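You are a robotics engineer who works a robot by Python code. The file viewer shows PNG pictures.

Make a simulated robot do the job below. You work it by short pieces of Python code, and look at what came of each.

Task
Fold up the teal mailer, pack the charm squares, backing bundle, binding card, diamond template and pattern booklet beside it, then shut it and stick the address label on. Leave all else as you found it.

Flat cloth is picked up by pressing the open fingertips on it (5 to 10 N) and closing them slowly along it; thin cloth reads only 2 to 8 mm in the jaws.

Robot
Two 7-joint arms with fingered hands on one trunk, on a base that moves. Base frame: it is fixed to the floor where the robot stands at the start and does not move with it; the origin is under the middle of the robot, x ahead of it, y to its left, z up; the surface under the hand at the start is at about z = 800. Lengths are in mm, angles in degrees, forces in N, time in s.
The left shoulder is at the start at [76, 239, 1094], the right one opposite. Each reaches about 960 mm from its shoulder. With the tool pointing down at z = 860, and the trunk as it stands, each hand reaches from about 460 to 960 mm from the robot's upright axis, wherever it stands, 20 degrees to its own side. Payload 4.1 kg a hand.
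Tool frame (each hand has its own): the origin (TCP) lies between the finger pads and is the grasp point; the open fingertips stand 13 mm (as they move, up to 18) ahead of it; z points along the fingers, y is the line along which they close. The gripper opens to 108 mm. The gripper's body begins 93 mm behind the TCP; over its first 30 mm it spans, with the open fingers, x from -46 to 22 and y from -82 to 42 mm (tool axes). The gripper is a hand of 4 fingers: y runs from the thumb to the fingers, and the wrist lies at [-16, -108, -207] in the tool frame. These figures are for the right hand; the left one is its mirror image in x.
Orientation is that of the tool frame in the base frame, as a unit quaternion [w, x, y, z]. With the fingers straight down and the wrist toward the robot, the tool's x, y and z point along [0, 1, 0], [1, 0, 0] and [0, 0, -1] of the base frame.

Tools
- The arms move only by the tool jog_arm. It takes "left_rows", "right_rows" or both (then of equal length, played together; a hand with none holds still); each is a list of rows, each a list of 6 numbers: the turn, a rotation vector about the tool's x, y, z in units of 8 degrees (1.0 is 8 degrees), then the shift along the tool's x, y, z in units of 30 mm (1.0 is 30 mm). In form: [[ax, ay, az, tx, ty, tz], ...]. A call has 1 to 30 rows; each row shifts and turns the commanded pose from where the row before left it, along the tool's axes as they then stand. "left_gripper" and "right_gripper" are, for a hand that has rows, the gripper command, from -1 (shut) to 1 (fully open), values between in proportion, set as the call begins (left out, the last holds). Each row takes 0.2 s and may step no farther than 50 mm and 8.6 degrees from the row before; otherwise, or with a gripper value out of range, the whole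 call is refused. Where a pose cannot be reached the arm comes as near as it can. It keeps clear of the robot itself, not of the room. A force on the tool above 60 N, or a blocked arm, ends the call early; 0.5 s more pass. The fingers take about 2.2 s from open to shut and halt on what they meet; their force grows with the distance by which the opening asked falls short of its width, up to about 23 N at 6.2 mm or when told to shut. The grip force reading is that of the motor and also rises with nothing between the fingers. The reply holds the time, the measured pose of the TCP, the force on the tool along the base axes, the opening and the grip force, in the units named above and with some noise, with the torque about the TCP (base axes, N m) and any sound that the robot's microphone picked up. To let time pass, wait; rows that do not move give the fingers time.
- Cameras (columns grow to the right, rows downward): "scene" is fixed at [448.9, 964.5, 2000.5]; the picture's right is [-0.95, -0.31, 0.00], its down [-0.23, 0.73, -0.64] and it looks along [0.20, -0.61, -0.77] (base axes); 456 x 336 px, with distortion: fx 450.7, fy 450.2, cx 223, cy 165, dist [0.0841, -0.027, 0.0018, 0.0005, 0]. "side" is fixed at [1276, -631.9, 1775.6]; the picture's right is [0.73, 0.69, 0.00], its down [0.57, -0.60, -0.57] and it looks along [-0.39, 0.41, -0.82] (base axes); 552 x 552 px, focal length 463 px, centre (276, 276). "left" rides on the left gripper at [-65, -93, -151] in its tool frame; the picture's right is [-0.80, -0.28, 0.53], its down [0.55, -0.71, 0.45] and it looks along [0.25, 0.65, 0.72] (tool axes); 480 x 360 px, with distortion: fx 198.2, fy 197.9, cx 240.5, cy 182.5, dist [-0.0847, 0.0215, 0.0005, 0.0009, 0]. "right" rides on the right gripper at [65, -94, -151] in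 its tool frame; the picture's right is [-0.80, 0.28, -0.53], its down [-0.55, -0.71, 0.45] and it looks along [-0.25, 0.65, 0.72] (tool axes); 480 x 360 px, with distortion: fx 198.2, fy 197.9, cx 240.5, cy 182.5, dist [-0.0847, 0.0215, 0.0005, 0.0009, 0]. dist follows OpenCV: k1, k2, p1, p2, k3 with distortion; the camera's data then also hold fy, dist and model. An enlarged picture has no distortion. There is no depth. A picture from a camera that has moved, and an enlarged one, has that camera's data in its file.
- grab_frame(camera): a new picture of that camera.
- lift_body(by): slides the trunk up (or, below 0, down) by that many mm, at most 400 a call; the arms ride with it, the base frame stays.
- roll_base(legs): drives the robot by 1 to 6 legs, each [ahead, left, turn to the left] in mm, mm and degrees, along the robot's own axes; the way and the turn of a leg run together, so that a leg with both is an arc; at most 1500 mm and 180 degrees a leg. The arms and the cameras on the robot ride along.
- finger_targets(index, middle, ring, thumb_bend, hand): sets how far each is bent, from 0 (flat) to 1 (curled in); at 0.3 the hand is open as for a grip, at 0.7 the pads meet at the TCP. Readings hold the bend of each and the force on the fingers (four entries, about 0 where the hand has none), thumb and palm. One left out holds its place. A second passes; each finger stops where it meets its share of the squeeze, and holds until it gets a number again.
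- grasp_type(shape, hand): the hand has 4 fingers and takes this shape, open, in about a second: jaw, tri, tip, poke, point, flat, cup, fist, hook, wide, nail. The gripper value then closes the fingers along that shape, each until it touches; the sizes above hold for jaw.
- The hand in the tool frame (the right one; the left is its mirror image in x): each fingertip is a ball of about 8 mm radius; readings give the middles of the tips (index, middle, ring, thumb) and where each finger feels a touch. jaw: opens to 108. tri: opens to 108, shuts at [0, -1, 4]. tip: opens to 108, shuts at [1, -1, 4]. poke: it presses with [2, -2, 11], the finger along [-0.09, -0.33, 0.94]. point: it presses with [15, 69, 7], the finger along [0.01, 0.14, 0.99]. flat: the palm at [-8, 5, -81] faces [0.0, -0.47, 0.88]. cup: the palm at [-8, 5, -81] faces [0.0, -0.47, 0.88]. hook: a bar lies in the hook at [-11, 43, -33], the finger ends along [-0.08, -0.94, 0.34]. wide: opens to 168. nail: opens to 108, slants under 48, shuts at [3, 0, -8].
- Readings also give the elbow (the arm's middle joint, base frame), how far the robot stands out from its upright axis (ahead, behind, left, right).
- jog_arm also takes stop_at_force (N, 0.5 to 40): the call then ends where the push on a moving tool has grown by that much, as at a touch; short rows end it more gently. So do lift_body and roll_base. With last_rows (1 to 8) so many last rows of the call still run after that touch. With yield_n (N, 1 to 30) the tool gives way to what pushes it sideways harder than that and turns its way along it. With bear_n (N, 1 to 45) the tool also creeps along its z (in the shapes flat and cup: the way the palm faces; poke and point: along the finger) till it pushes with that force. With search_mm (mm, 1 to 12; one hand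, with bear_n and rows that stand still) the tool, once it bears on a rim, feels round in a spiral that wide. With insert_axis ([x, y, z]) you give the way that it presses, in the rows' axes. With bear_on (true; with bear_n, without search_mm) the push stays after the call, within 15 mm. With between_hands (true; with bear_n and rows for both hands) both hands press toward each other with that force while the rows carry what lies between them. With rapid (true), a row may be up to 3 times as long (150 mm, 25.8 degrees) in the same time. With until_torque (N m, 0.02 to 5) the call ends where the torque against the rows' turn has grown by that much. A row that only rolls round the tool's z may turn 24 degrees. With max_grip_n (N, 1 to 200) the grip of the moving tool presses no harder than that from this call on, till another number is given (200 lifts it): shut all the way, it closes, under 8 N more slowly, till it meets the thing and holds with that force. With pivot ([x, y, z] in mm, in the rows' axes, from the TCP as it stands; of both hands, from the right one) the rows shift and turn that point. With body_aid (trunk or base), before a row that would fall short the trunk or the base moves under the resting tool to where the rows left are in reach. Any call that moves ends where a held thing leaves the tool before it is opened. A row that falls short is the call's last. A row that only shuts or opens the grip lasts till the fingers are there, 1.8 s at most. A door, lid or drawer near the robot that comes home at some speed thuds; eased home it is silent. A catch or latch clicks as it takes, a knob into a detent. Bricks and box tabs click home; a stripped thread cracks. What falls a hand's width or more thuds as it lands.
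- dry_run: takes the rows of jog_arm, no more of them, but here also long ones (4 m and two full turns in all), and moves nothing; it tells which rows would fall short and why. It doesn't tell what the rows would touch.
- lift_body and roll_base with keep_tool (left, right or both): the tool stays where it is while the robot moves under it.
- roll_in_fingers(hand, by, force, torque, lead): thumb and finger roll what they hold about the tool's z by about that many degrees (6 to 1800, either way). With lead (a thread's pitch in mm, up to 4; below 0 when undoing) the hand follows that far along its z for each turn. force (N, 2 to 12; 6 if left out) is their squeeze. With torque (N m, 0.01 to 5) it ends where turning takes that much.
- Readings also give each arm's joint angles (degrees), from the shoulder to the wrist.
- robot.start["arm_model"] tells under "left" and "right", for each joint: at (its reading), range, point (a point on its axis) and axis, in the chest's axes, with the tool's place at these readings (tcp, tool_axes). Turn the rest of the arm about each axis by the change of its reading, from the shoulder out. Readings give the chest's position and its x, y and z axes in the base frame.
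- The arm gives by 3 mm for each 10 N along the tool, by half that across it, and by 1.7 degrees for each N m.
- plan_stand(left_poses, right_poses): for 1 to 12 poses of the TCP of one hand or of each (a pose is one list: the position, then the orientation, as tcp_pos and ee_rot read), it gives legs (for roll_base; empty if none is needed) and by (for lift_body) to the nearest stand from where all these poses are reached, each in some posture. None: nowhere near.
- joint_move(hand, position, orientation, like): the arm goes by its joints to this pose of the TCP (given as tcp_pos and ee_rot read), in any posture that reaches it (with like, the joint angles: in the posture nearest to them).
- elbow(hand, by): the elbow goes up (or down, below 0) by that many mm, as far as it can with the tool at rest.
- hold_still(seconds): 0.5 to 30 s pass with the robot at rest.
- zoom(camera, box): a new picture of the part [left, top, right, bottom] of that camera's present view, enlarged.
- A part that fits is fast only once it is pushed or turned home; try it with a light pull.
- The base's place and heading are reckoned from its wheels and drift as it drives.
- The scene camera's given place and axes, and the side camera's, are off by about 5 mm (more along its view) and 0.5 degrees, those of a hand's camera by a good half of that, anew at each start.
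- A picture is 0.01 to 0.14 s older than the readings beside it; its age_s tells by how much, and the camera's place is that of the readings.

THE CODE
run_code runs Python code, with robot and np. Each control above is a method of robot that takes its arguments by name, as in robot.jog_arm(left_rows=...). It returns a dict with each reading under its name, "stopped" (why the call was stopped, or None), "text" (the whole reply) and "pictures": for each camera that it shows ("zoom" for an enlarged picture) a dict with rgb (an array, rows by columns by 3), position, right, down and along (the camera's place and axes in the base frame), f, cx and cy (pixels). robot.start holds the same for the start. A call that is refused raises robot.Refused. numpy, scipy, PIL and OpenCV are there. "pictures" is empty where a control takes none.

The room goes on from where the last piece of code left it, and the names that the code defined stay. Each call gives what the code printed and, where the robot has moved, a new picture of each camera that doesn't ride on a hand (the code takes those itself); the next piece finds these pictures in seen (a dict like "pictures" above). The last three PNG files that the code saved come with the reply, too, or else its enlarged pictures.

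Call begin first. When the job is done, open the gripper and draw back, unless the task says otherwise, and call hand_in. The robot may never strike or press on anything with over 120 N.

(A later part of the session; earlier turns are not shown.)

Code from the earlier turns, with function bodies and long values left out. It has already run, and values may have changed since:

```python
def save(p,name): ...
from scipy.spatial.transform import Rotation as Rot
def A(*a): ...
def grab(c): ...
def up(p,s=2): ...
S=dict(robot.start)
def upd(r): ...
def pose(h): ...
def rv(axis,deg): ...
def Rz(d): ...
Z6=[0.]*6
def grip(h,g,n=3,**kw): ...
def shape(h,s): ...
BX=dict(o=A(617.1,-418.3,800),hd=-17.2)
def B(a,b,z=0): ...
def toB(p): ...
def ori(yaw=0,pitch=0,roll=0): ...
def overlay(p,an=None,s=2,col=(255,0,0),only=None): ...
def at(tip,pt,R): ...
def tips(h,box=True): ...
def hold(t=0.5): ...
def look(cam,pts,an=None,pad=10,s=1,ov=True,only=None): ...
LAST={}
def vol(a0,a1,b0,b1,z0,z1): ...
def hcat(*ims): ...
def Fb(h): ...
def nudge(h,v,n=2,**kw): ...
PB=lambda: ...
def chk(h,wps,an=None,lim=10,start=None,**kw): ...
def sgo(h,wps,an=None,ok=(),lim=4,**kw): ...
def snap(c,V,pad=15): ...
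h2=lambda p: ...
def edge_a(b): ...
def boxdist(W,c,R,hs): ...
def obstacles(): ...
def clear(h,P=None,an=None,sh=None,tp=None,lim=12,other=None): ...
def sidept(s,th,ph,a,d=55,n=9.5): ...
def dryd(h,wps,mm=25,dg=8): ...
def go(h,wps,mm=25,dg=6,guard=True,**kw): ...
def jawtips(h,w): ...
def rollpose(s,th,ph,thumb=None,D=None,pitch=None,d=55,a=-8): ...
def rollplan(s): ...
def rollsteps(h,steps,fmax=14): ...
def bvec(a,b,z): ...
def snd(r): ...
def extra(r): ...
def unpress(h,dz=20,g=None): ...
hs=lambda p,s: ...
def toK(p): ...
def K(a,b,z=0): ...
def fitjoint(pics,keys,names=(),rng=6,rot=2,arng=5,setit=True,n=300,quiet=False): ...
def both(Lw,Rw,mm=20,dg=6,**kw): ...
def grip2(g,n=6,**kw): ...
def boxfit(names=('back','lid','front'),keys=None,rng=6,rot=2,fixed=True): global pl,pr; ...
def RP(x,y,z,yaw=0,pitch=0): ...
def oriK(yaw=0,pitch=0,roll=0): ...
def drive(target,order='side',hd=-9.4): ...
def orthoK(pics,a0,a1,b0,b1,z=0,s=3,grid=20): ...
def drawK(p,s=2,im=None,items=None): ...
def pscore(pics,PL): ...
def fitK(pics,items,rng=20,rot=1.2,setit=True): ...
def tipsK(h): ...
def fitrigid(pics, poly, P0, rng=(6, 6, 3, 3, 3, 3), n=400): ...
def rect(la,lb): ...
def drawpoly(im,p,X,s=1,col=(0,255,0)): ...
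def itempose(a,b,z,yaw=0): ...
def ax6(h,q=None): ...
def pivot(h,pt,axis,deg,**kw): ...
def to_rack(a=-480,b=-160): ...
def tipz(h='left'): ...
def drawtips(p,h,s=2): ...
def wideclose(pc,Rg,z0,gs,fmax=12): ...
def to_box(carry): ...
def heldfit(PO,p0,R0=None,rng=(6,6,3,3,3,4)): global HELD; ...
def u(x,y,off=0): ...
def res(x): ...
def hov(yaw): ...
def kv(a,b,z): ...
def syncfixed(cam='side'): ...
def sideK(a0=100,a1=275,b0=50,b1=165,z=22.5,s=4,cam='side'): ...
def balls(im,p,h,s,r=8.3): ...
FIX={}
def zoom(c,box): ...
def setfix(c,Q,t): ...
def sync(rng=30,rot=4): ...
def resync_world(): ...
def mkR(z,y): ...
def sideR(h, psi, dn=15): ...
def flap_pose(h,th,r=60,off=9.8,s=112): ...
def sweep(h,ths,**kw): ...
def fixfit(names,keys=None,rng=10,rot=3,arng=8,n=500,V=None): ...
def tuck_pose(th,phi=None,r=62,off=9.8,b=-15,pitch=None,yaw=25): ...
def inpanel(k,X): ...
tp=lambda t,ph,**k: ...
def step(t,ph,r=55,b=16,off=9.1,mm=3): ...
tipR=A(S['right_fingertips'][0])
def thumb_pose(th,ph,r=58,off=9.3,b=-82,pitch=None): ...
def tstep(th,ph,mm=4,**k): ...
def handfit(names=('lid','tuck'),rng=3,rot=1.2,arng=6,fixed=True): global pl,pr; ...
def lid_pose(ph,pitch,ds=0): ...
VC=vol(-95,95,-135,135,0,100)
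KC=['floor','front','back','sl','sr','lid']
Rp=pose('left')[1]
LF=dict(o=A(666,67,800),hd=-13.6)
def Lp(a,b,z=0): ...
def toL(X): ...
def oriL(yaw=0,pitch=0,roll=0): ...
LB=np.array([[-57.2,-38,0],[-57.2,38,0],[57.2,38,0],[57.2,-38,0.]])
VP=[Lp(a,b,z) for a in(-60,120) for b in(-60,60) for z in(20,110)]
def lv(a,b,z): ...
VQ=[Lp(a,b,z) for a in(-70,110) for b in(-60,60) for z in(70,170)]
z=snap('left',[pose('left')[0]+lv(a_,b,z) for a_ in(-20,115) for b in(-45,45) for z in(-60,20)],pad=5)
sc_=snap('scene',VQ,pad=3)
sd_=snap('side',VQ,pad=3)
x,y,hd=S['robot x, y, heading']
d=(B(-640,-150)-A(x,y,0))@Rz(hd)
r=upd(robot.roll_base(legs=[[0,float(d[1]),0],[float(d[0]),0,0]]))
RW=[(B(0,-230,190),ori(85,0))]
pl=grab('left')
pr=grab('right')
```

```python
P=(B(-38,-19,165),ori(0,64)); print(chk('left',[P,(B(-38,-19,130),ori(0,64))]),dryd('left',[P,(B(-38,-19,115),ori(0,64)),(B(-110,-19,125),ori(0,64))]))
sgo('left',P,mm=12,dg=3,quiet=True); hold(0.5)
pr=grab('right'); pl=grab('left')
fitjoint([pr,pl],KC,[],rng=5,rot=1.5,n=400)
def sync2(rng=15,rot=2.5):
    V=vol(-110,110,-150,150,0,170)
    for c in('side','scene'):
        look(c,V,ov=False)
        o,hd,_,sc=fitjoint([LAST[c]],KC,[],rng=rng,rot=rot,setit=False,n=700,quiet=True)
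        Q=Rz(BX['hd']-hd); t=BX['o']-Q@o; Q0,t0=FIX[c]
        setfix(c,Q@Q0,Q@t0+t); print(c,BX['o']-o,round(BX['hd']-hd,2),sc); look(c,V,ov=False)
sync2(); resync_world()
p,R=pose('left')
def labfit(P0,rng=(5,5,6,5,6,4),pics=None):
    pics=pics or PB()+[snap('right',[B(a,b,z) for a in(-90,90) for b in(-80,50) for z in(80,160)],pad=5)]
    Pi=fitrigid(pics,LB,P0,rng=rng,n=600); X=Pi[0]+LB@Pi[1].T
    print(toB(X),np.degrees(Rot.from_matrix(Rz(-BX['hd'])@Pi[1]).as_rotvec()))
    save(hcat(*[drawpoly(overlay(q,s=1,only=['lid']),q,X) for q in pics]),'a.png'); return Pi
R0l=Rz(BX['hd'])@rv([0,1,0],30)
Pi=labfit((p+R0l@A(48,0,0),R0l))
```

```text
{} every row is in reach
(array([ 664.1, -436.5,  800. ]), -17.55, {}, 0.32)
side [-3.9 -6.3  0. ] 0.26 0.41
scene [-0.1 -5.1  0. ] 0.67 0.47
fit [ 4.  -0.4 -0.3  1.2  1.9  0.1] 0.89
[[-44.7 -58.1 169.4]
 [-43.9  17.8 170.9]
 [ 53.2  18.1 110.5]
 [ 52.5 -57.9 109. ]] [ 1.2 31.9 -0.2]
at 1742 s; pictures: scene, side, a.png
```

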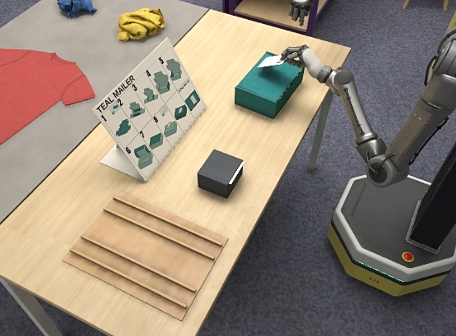

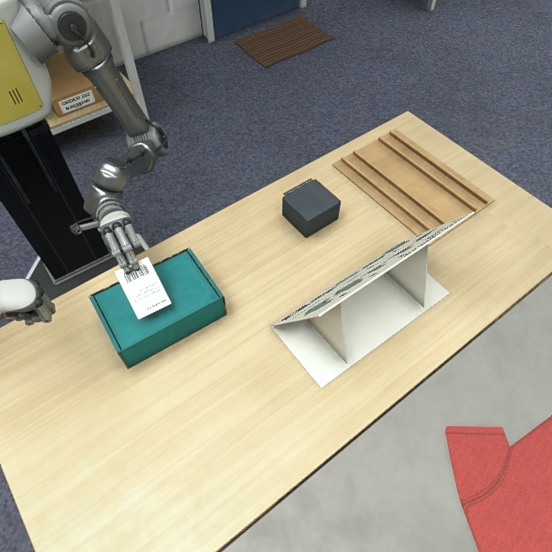

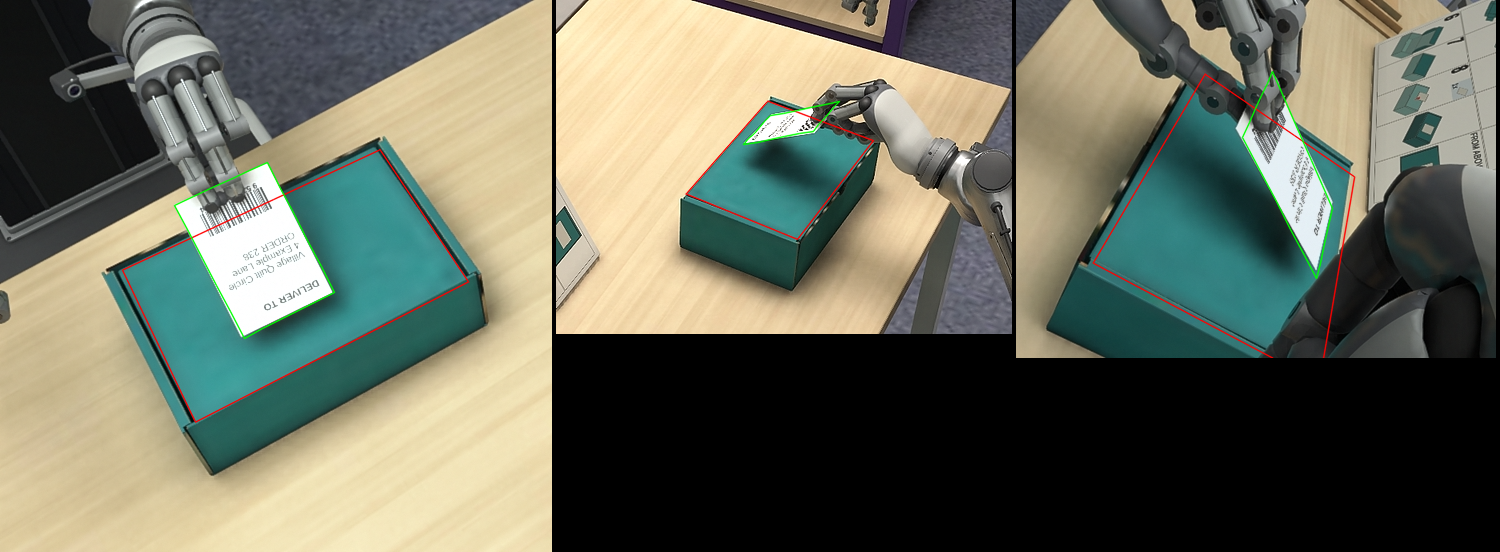

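```python
nudge('left',bvec(4,1,-14),4)
r=nudge('left',bvec(0,0,-14),7,stop_at_force=2.5); hold(0.5); print(toB(pose('left')[0]),Fb('left'),S['left_finger forces'])
V=vol(-110,110,-150,150,0,170); look('side',V,ov=False); look('scene',V,ov=False)
Pi=labfit((Pi[0]+bvec(4,1,-27),Pi[1]),rng=(3,3,3,3,4,3)); print(tips('left'))
```

```text
[-35.9 -18.3 137.6] [0.2 0.8 1. ] [5.5, 3.7, 0.0, 0.0, 9.0, 0.0]
fit [-0.6 -1.7  1.1  1.7 -0.5  1.1] 0.91
[[-40.9 -59.8 141.9]
 [-40.1  16.  146. ]
 [ 57.6  18.3  86.6]
 [ 56.8 -57.6  82.4]] [ 3.2 31.3  0.3]
[[ -30.   -28.3  140.4]
 [ -30.1   -9.   142. ]
 [-100.7    9.7  164.8]
 [ -36.2  -19.5  131.1]]
at 1746 s; pictures: scene, side, a.png
```

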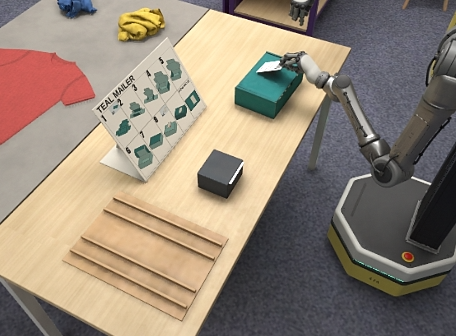

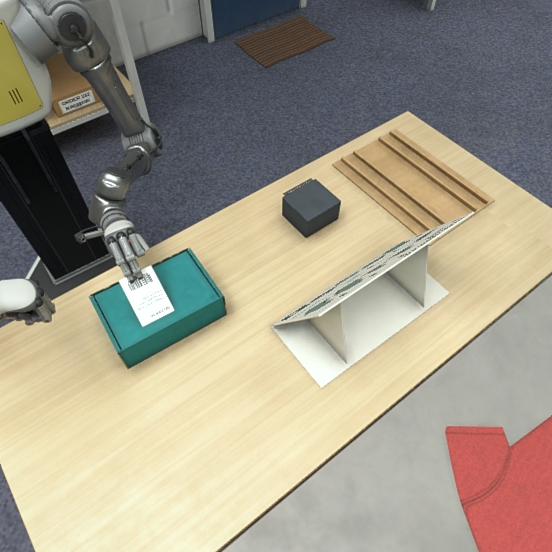

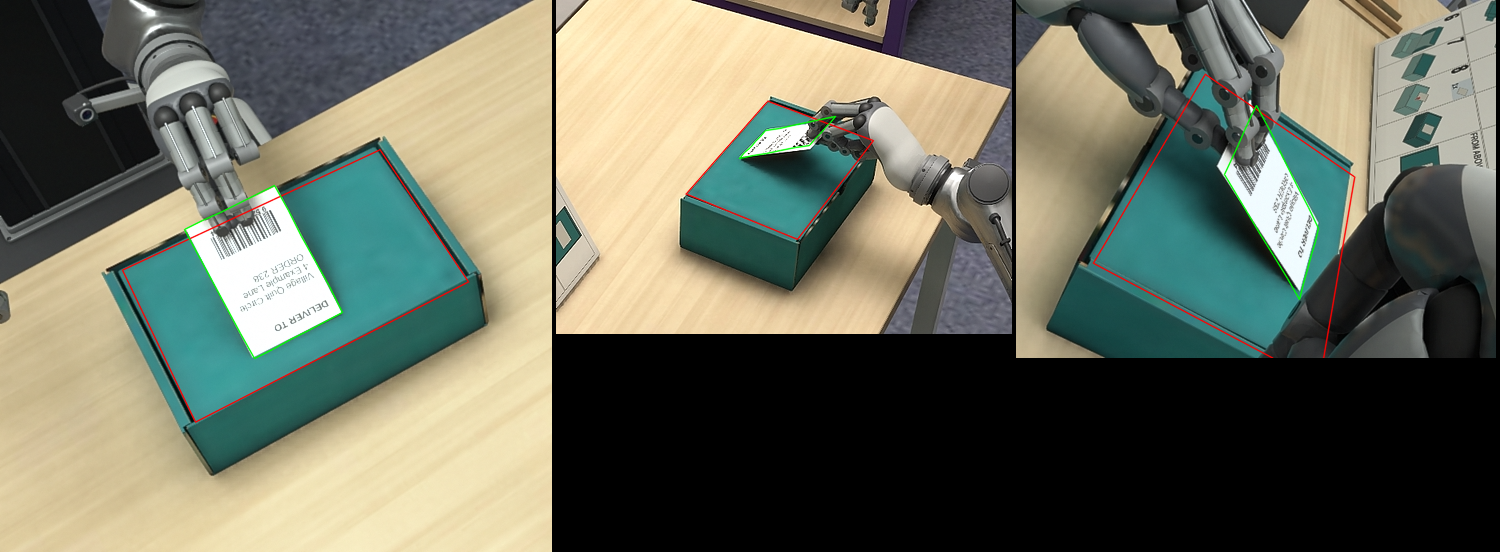

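```python
nudge('left',bvec(-4.5,0,-9),6); print(toB(pose('left')[0]),Fb('left'),clear('left',lim=14))
grip('left',-0.8,5,max_grip_n=200); hold(0.5); print(S['left_gripper_width'],S['left_finger forces'],tips('left'),clear('left',lim=14))
look('side',V,ov=False); look('scene',V,ov=False)
R1=Rz(BX['hd'])@rv([0,1,0],23); Pi=labfit((B(57,-19.5,85)-R1@A(57.2,0,0),R1),rng=(4,3,3,3,5,3))
```

```text
[-38.8 -18.5 129.3] [ 0.3  0.8 -0.5] []
10.8 [0.0, 0.1, 0.1, 0.0, 0.0, 0.0] [[-29.1 -26.6 139.5]
 [-28.9  -9.7 140.3]
 [-95.3   9.4 149. ]
 [-41.9 -18.7 115. ]] []
fit [-1.8 -0.2 -1.9  0.6 -1.8 -1.4] 0.87
[[-52.4 -56.2 127. ]
 [-50.3  19.8 127. ]
 [ 56.3  16.9  85.7]
 [ 54.2 -59.1  85.7]] [ 0.3 21.2 -1.5]
at 1751 s; pictures: scene, side, a.png
```

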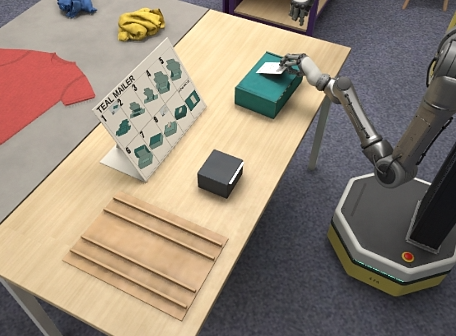

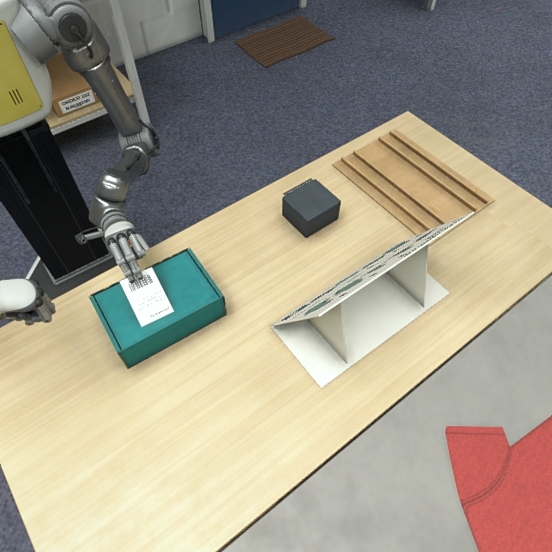

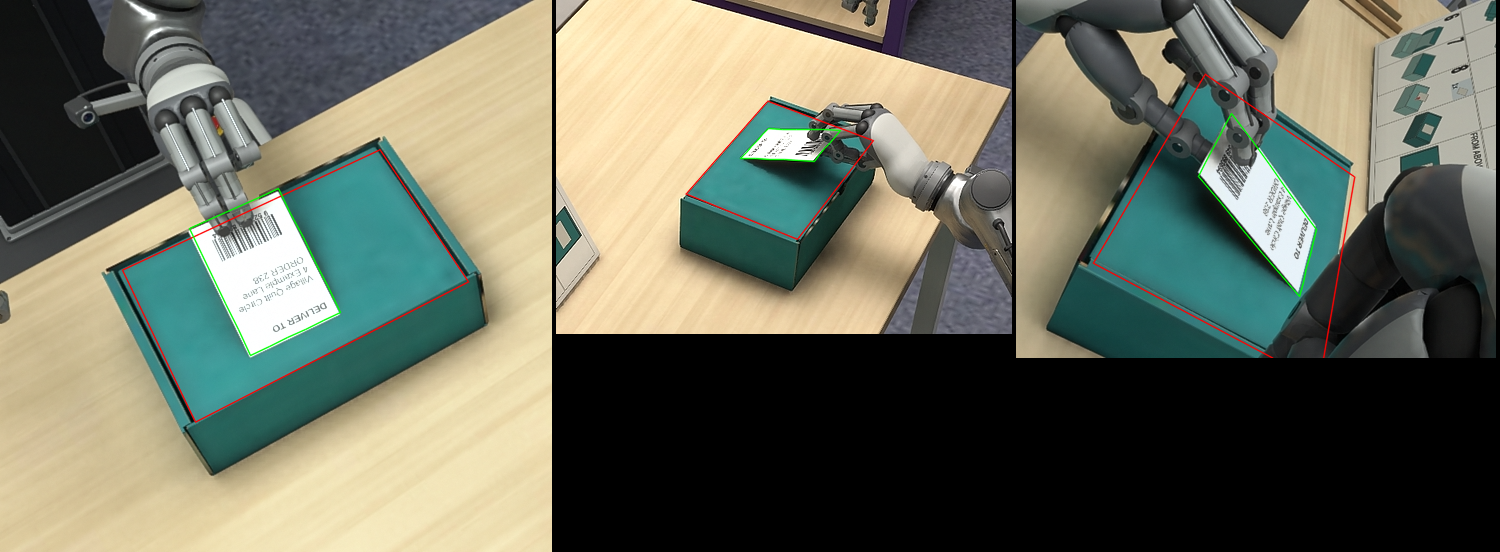

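```python
nudge('left',bvec(-8,0,-2),3); hold(0.5); print(tips('left')[3])
look('side',V,ov=False); look('scene',V,ov=False)
Pi=labfit((Pi[0]+bvec(-3,0,-2),Pi[1]),rng=(5,3,3,3,4,3))
```

```text
[-51.4 -18.4 112.2]
fit [ 1.9  0.   0.7  0.1 -2.2 -0. ] 0.85
[[-54.2 -56.2 122.8]
 [-52.   19.8 122.9]
 [ 56.2  16.7  85.8]
 [ 54.  -59.2  85.7]] [ 0.3 18.9 -1.6]
at 1752 s; pictures: scene, side, a.png
```

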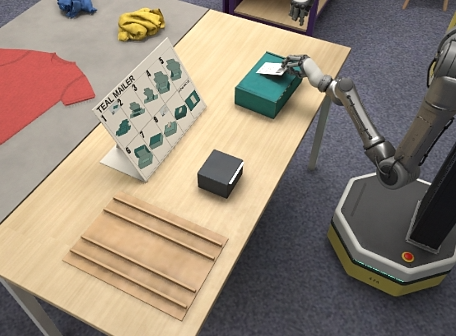

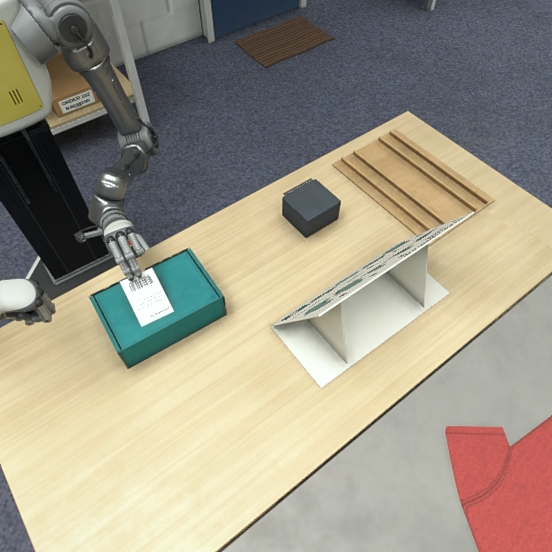

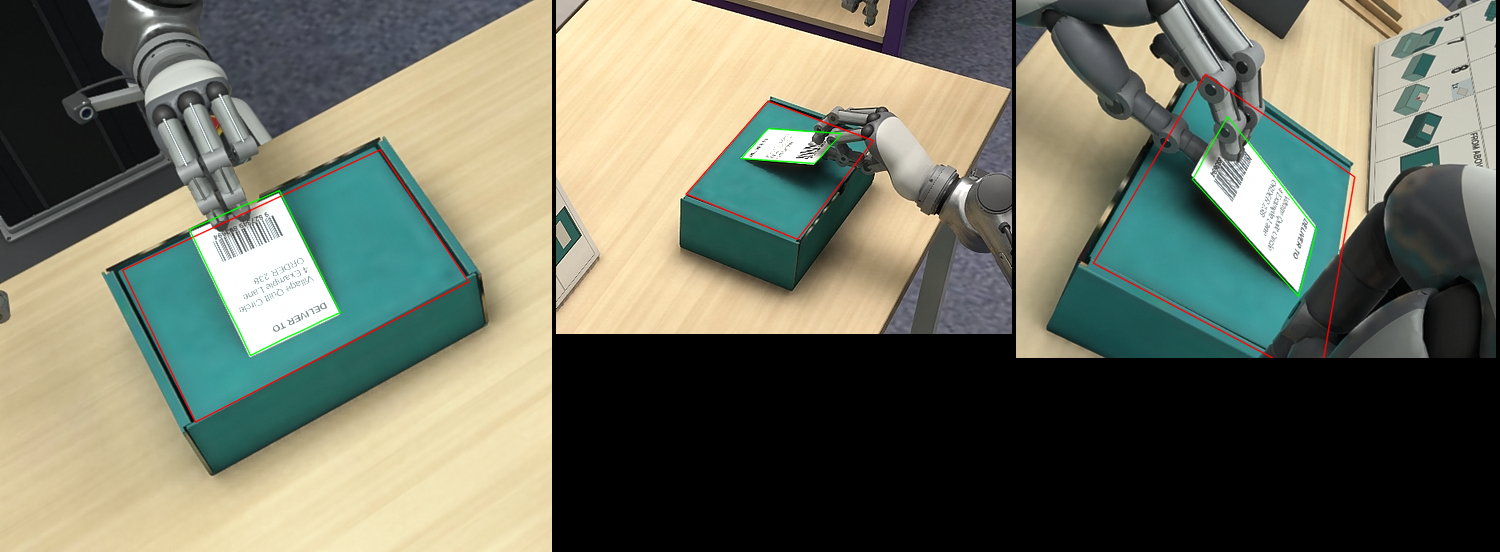

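```python
p,R=pose('left'); print(clear('left',(p+bvec(-6,0,-6),R),lim=14),clear('left',(p+bvec(-25,0,-6),R),lim=14))
nudge('left',bvec(-5,0,-6),5,stop_at_force=2.5)
nudge('left',bvec(-18,0,0),9,stop_at_force=2.5); hold(0.5); print(tips('left')[3])
go('left',(B(-130,10,170),ori(0,55)),mm=12,quiet=True)
look('side',V,ov=False); look('scene',V,ov=False)
Pi=labfit((B(-1,-20,84),Rz(BX['hd']-1.5)@rv([0,1,0],-1.5)),rng=(7,5,2,2,2,4)); print(toB(Pi[0]))
```

```text
['front:th2 6', 'lid:th2 10', 'tuck:th2 10'] ['front:th3 11']
[-73.3 -20.2 105. ]
fit [ 1.8 -1.1  1.5 -0.2  0.2  1.9] 0.88
[[-56.2 -59.5  84.4]
 [-56.7  16.5  84. ]
 [ 57.7  17.3  86.6]
 [ 58.2 -58.7  87. ]] [-0.3 -1.3  0.4]
[  0.8 -21.1  85.5]
at 1759 s; pictures: scene, side, a.png
```

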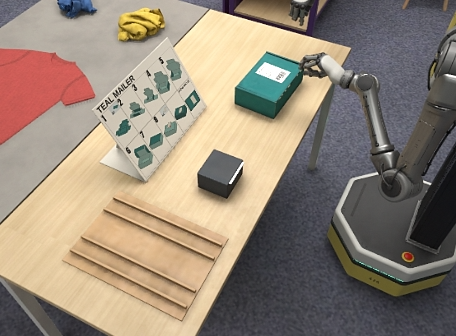

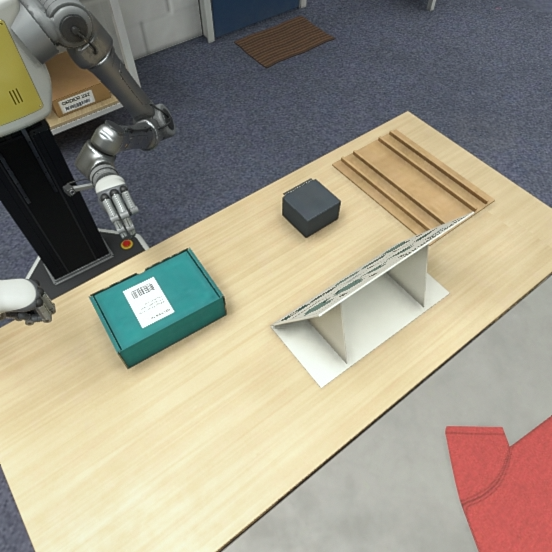

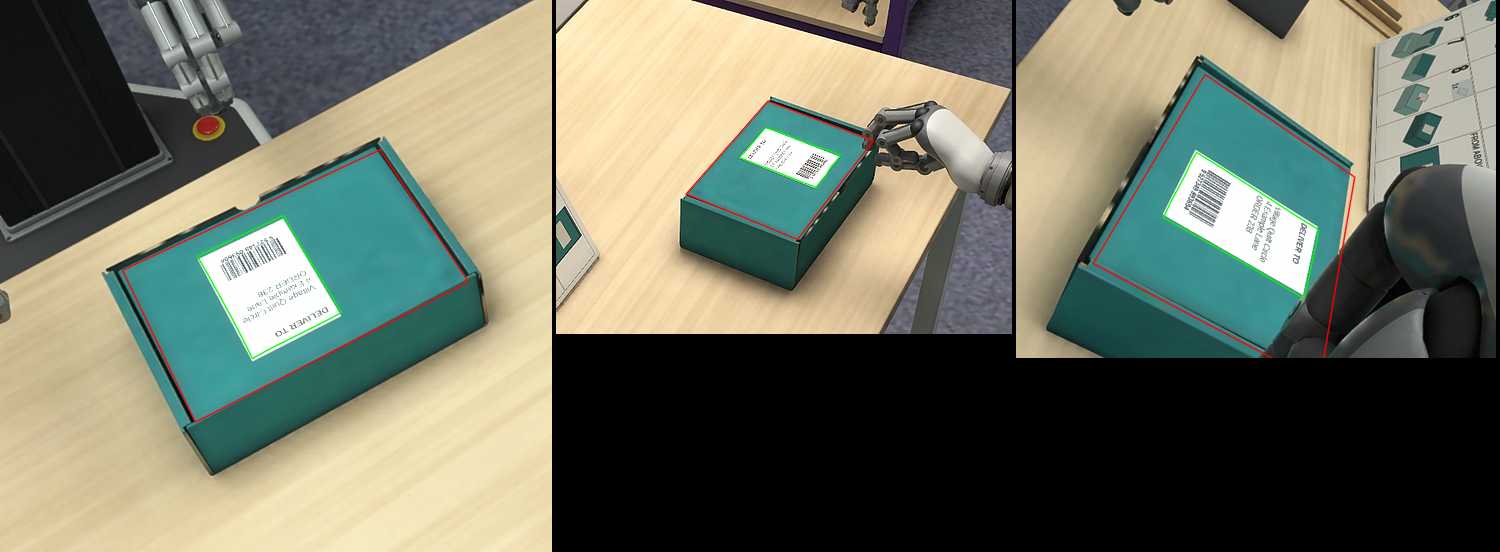

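```python
go('left',(B(-130,200,220),ori(-25,35)),mm=20,quiet=True)
tipR=A(S['right_fingertips'][0]); Rp=ori(60,22)
def presslab(a,b,N=8,rows=8):
    go('right',at(tipR,B(a,b,108),Rp),mm=15,dg=6,quiet=True)
    go('right',at(tipR,B(a,b,88),Rp),mm=4,stop_at_force=2.5,quiet=True,guard=False)
    r=upd(robot.jog_arm(right_rows=[Z6]*rows,bear_n=N)); print((a,b),Fb('right'),S['right_finger forces'][0],tips('right')[0],r['stopped'],extra(r))
    p,R=pose('right'); go('right',(p+A(0,0,18),R),mm=6,quiet=True,guard=False)
print(chk('right',[at(tipR,B(1,-21,150),Rp)]),dryd('right',[at(tipR,B(1,-21,150),Rp),at(tipR,B(45,5,92),Rp),at(tipR,B(-45,-47,92),Rp)]))
go('right',at(tipR,B(1,-21,150),Rp),mm=20,quiet=True)
presslab(1,-21,9,10)
save(hcat(look('side',VC,ov=False),look('scene',VC,ov=False)),'a.png')
```

```text
Traceback (most recent call last):
  File "code212", line 1, in <module>
    go('left',(B(-130,200,220),ori(-25,35)),mm=20,quiet=True)
    ~~^^^^^^^^^^^^^^^^^^^^^^^^^^^^^^^^^^^^^^^^^^^^^^^^^^^^^^^
  File "code66", line 6, in go
    if not d.startswith('every'): raise RuntimeError(d)
                                  ^^^^^^^^^^^^^^^^^^^^^
RuntimeError: left hand would fall short: row 2, 3, 4, 5, 6, 7, 8 (row 2: joint 4, 5 at its end (1 is at the shoulder); short by 11.0 mm and 2.0 degrees; another posture of the arm reaches the last pose; with body_aid the robot looks for a place from which the rows are in reach)
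at 1759 s; pictures: scene, side
```

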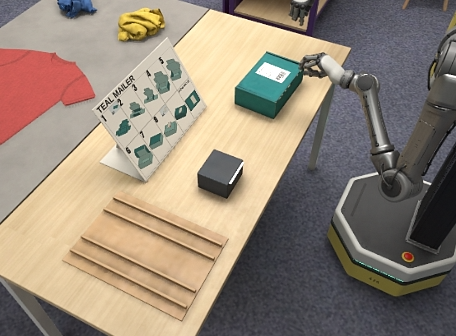

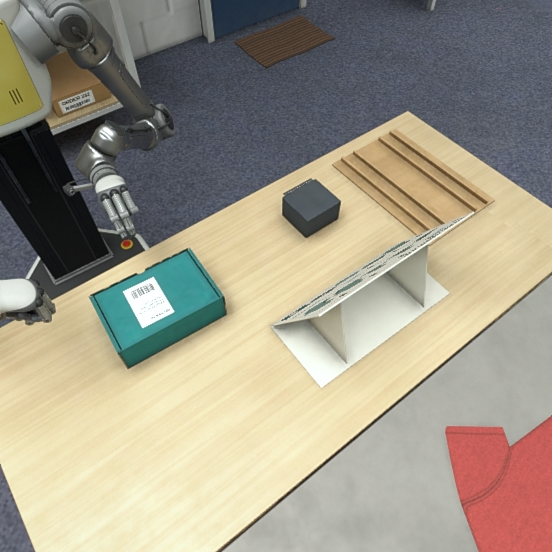

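```python
for W in ([(B(-80,120,170),ori(0,55)),(B(-60,230,190),ori(0,50))],[(B(-70,120,170),ori(-10,50)),(B(-50,220,180),ori(-20,45))]):
    d=dryd('left',W); print(d[:80],chk('left',W))
    if d.startswith('every') and not chk('left',W): go('left',W,mm=20,quiet=True); break
tipR=A(S['right_fingertips'][0]); Rp=ori(60,22)
def presslab(a,b,N=8,rows=8):
    go('right',at(tipR,B(a,b,108),Rp),mm=15,dg=6,quiet=True)
    go('right',at(tipR,B(a,b,88),Rp),mm=4,stop_at_force=2.5,quiet=True,guard=False)
    r=upd(robot.jog_arm(right_rows=[Z6]*rows,bear_n=N)); print((a,b),Fb('right'),S['right_finger forces'][0],tips('right')[0],r['stopped'],extra(r))
    p,R=pose('right'); go('right',(p+A(0,0,18),R),mm=6,quiet=True,guard=False)
print(chk('right',[at(tipR,B(1,-21,150),Rp)]),dryd('right',[at(tipR,B(1,-21,150),Rp),at(tipR,B(45,5,92),Rp),at(tipR,B(-45,-47,92),Rp)]))
sgo('right',at(tipR,B(1,-21,150),Rp),mm=20,quiet=True)
presslab(1,-21,9,10)
save(hcat(look('side',VC,ov=False),look('scene',VC,ov=False)),'a.png')
```

```text
every row is in reach {}
{} every row is in reach
  !! stopped in row 5 (right hand): the force on the tool changed by as much as was asked; the commanded pose now lies on the row's line, as far along as the tool got []
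(1, -21) [0.3 0.1 9.8] 9.7 [  3.7 -19.6  90.5] None []
at 1775 s; pictures: scene, side, a.png
```

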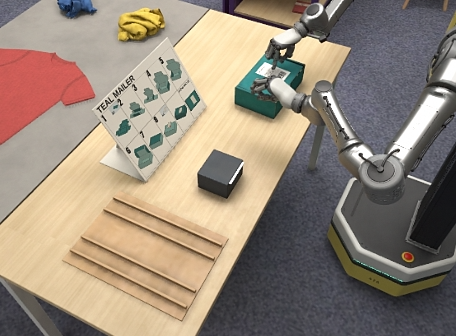

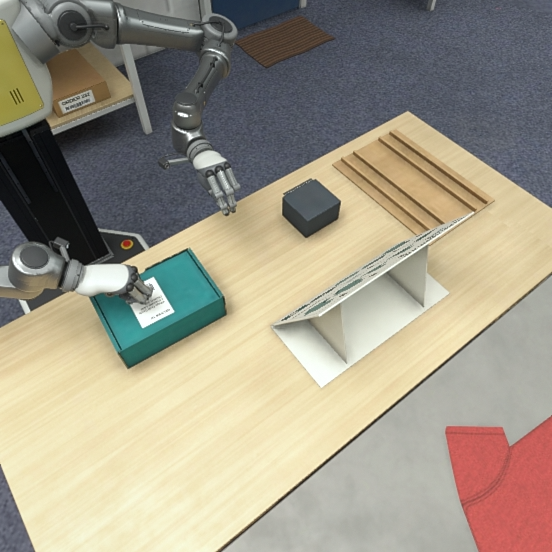

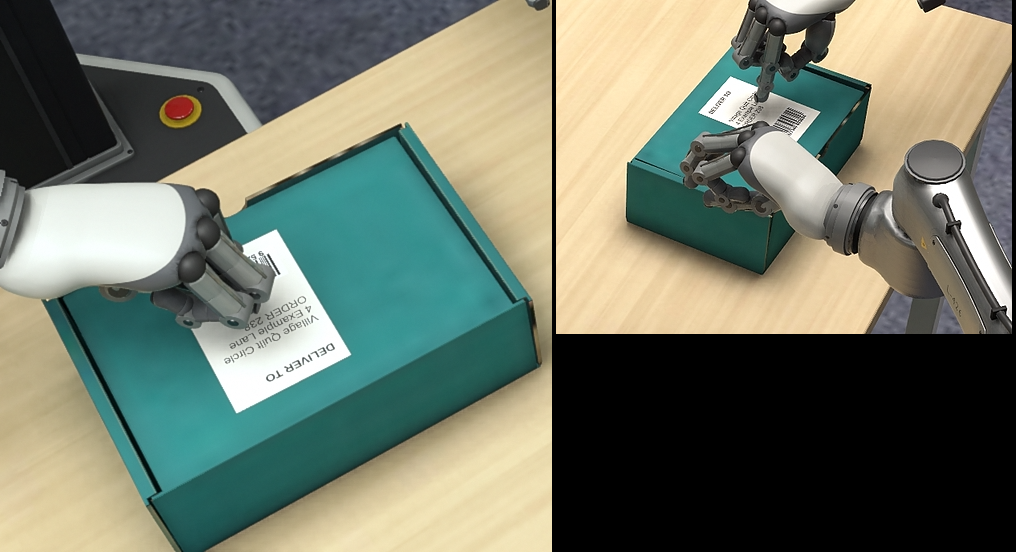

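```python
for a,b in ((43,-21),(43,3),(0,3),(-43,3),(-43,-21),(-43,-45),(0,-45),(43,-45)):
    presslab(a,b-1,9,9)
go('right',(B(0,-200,190),ori(85,0)),mm=20,quiet=True)
look('side',V,ov=False); look('scene',V,ov=False)
Pi=labfit(Pi,rng=(4,4,2,2,2,3)); print(toB(Pi[0]))
```

```text
!! stopped in row 6 (right hand): the force on the tool changed by as much as was asked; the commanded pose now lies on the row's line, as far along as the tool got []
(43, -22) [-2.7 -1.7  9.6] 9.0 [ 44.5 -20.3  92.5] None []
  !! stopped in row 5 (right hand): the force on the tool changed by as much as was asked; the commanded pose now lies on the row's line, as far along as the tool got []
(43, 2) [-1.  -2.2  8.2] 8.7 [42.8  1.5 90.1] None []
  !! stopped in row 6 (right hand): the force on the tool changed by as much as was asked; the commanded pose now lies on the row's line, as far along as the tool got []
(0, 2) [-0.7  1.  10. ] 9.3 [ 3.8  4.  89.3] None []
  !! stopped in row 5 (right hand): the force on the tool changed by as much as was asked; the commanded pose now lies on the row's line, as far along as the tool got []
(-43, 2) [-2.3 -2.8  9.2] 8.9 [-41.1   4.2  90.2] None []
  !! stopped in row 6 (right hand): the force on the tool changed by as much as was asked; the commanded pose now lies on the row's line, as far along as the tool got []
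(-43, -22) [-1.  -0.3  7.1] 7.7 [-41.7 -24.   88.4] None []
  !! stopped in row 6 (right hand): the force on the tool changed by as much as was asked; the commanded pose now lies on the row's line, as far along as the tool got []
(-43, -46) [ 0.1 -0.9 10. ] 10.5 [-41.2 -44.8  88.6] None []
  !! stopped in row 5 (right hand): the force on the tool changed by as much as was asked; the commanded pose now lies on the row's line, as far along as the tool got []
(0, -46) [1.9 0.7 9.2] 8.9 [  2.  -44.3  90.2] None []
  !! stopped in row 5 (right hand): the force on the tool changed by as much as was asked; the commanded pose now lies on the row's line, as far along as the tool got []
(43, -46) [-2.  -2.2  9.9] 9.8 [ 44.4 -46.1  91.5] None []
fit [ 0.6 -0.4 -1.7  0.2 -0.8  0.3] 0.76
[[-55.3 -60.2  81.7]
 [-56.2  15.8  81.5]
 [ 58.2  17.1  85.9]
 [ 59.  -58.9  86. ]] [-0.1 -2.2  0.6]
[  1.4 -21.5  83.8]
at 1838 s; pictures: scene, side, a.png
```

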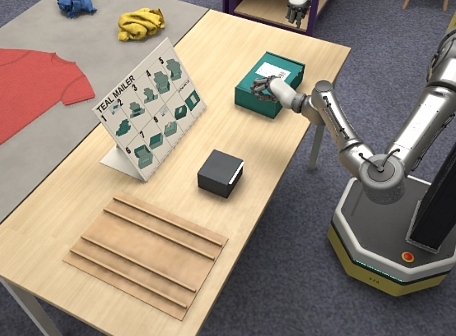

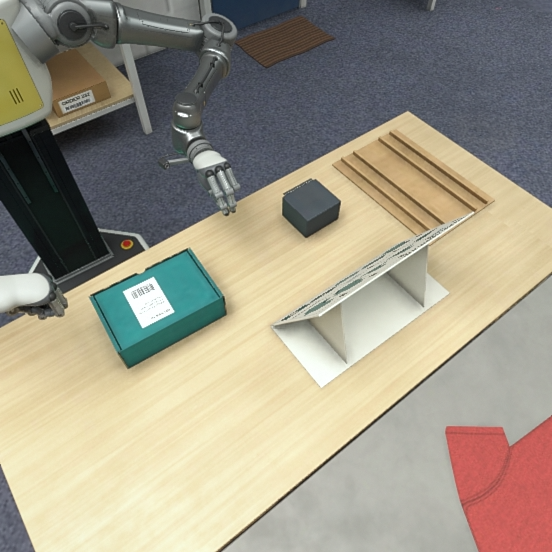

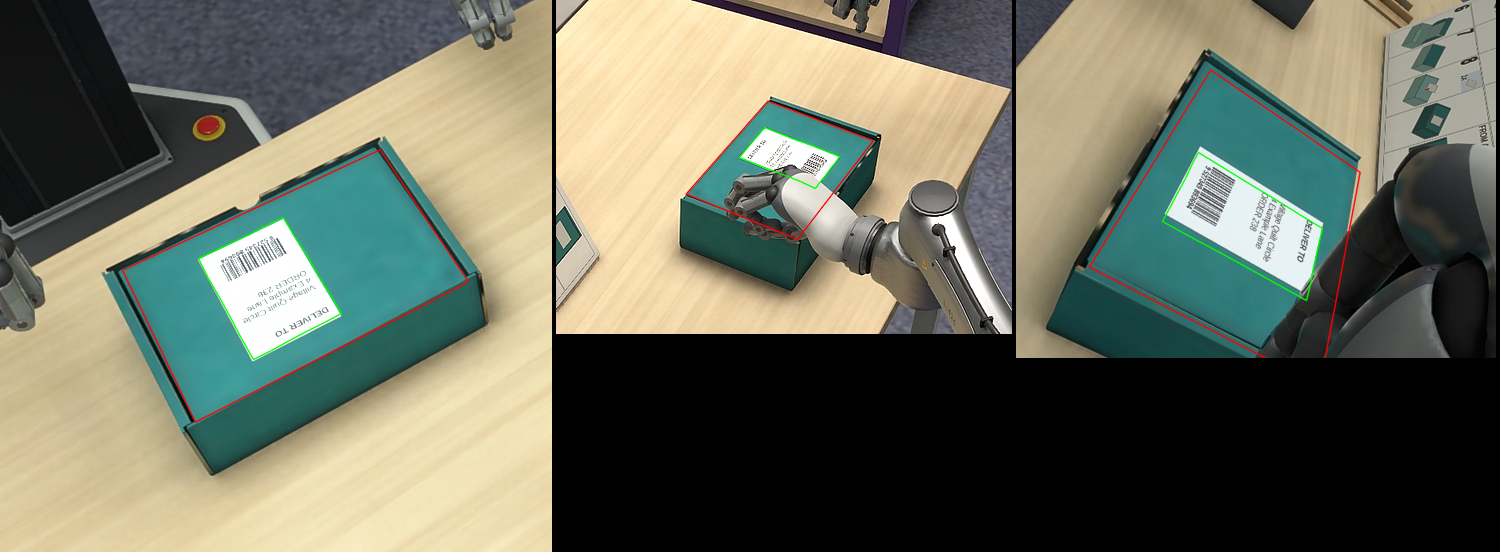

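```python
sgo('right',at(tipR,B(1,-21,150),Rp),mm=20,quiet=True)
presslab(0,-22,15,14)
go('right',(B(0,-200,190),ori(85,0)),mm=20,quiet=True)
pr1=snap('right',vol(-90,90,-135,135,0,90),pad=8)
go('right',(B(-70,-230,130),ori(62,22)),mm=15,quiet=True)
pr2=snap('right',vol(-90,90,-135,135,0,90),pad=8)
W=[(B(-60,260,170),ori(-60,20))]; d=dryd('left',W); print(d[:60],chk('left',W))
if d.startswith('every') and not chk('left',W): go('left',W,mm=20,quiet=True)
pl1=snap('left',vol(-90,90,-135,135,0,90),pad=8)
save(hcat(up(pr1,2),up(pr2,2)),'a.png'); save(hcat(up(pl1,2),look('side',VC,ov=False)),'b.png')
```

```text
!! stopped in row 5 (right hand): the force on the tool changed by as much as was asked; the commanded pose now lies on the row's line, as far along as the tool got []
(0, -22) [-3.1 -1.9 15.6] 14.5 [  0.9 -22.2  89.9] None []
every row is in reach {}
at 1858 s; pictures: scene, side, a.png, b.png
```

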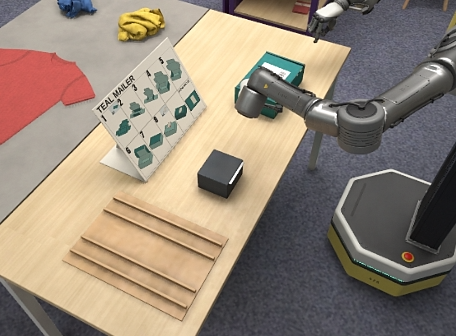

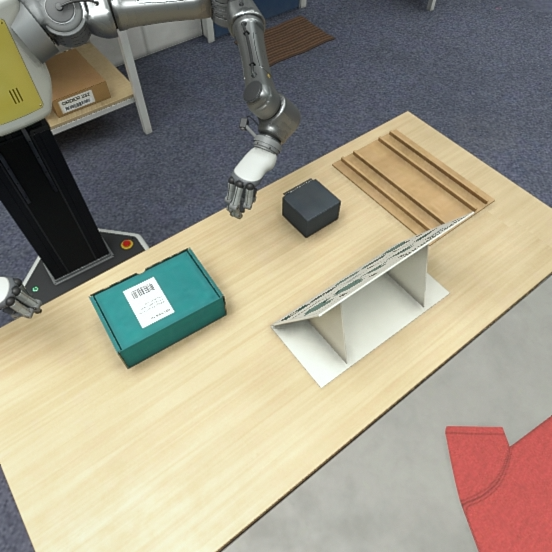

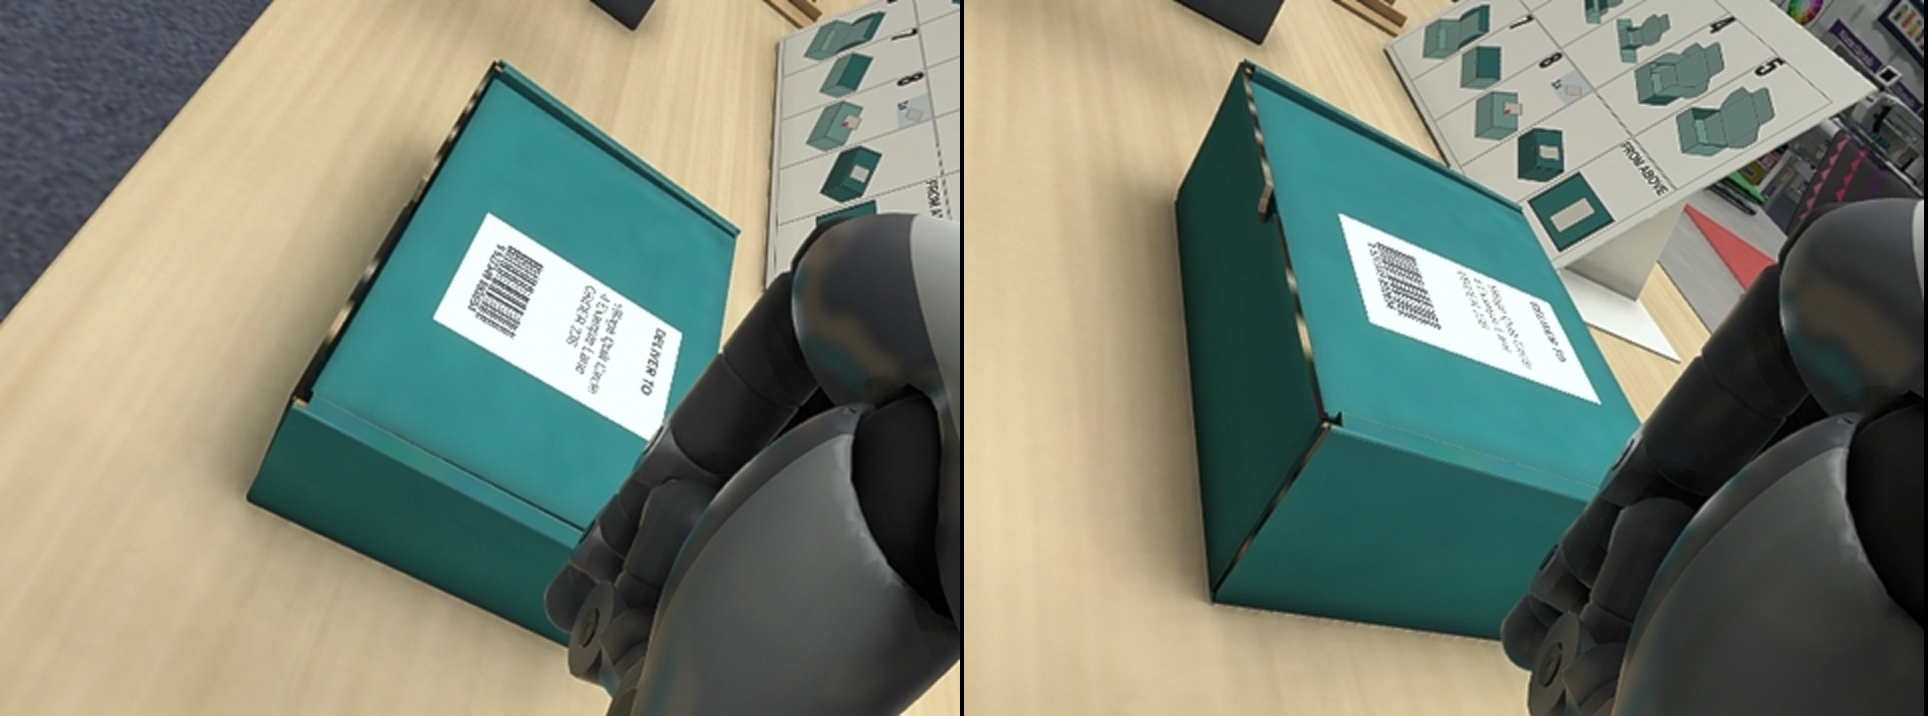

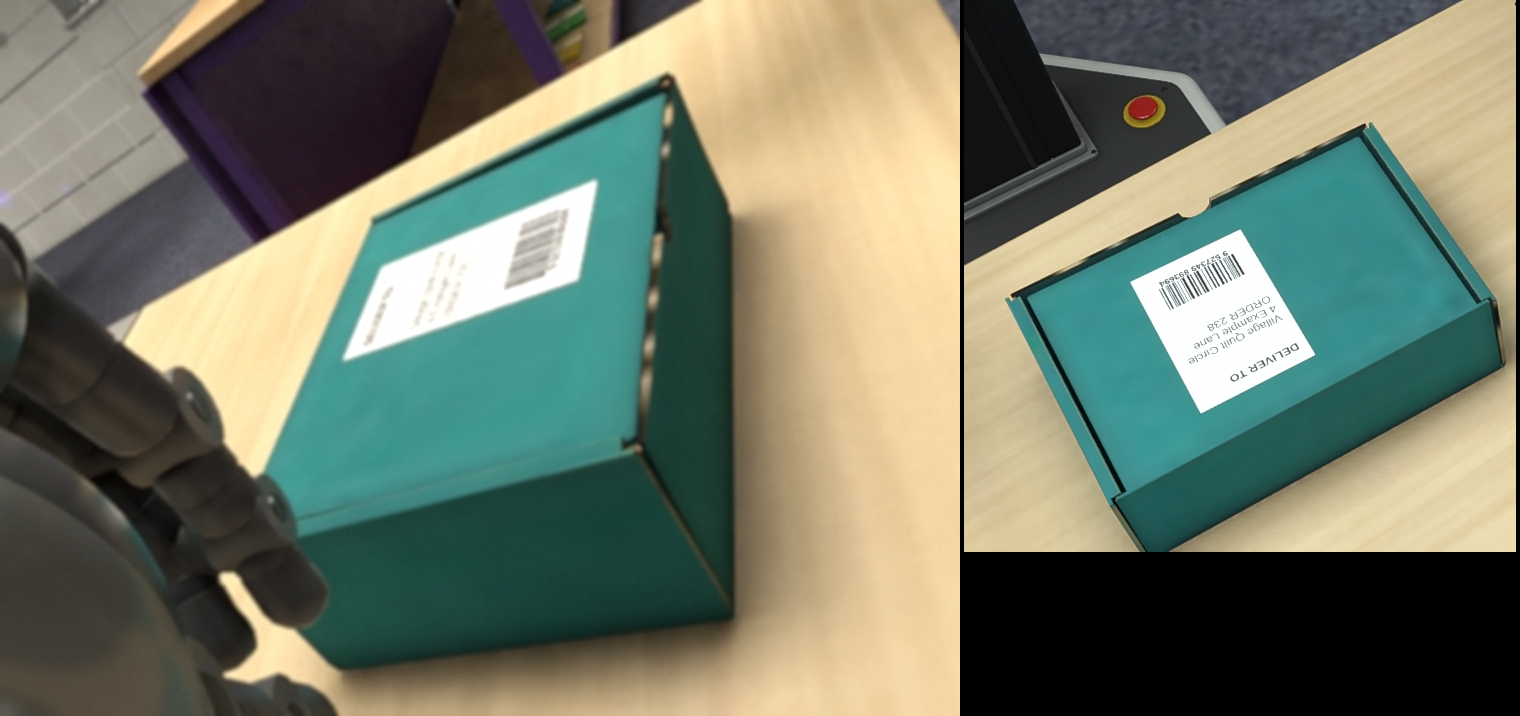

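```python
go('right',(B(-80,-280,250),ori(62,15)),mm=20,quiet=True)
go('left',(B(-70,270,250),ori(-60,15)),mm=20,quiet=True)
shape('left','jaw'); shape('right','jaw'); grip('left',1,4); grip('right',1,4)
r=upd(robot.roll_base(legs=[[-220,0,0]])); hold(15); print(S['robot x, y, heading'],r['stopped'],S['left_gripper_width'],S['right_gripper_width'])
st=robot.start['pictures']; print(list(st))
n1,n2=grab('scene'),grab('side')
save(hcat(up(st['scene'],2),up(n1,2)),'a.png'); save(hcat(up(st['side'],1.5),up(n2,1.5)),'b.png')
save(hcat(look('side',VC,ov=False),look('scene',VC,ov=False)),'c.png')
```

```text
[-201.3, -317.2, -14.2] None 105.1 104.8
['scene', 'right', 'left', 'side']
at 1884 s; pictures: scene, side, a.png, b.png, c.png
```

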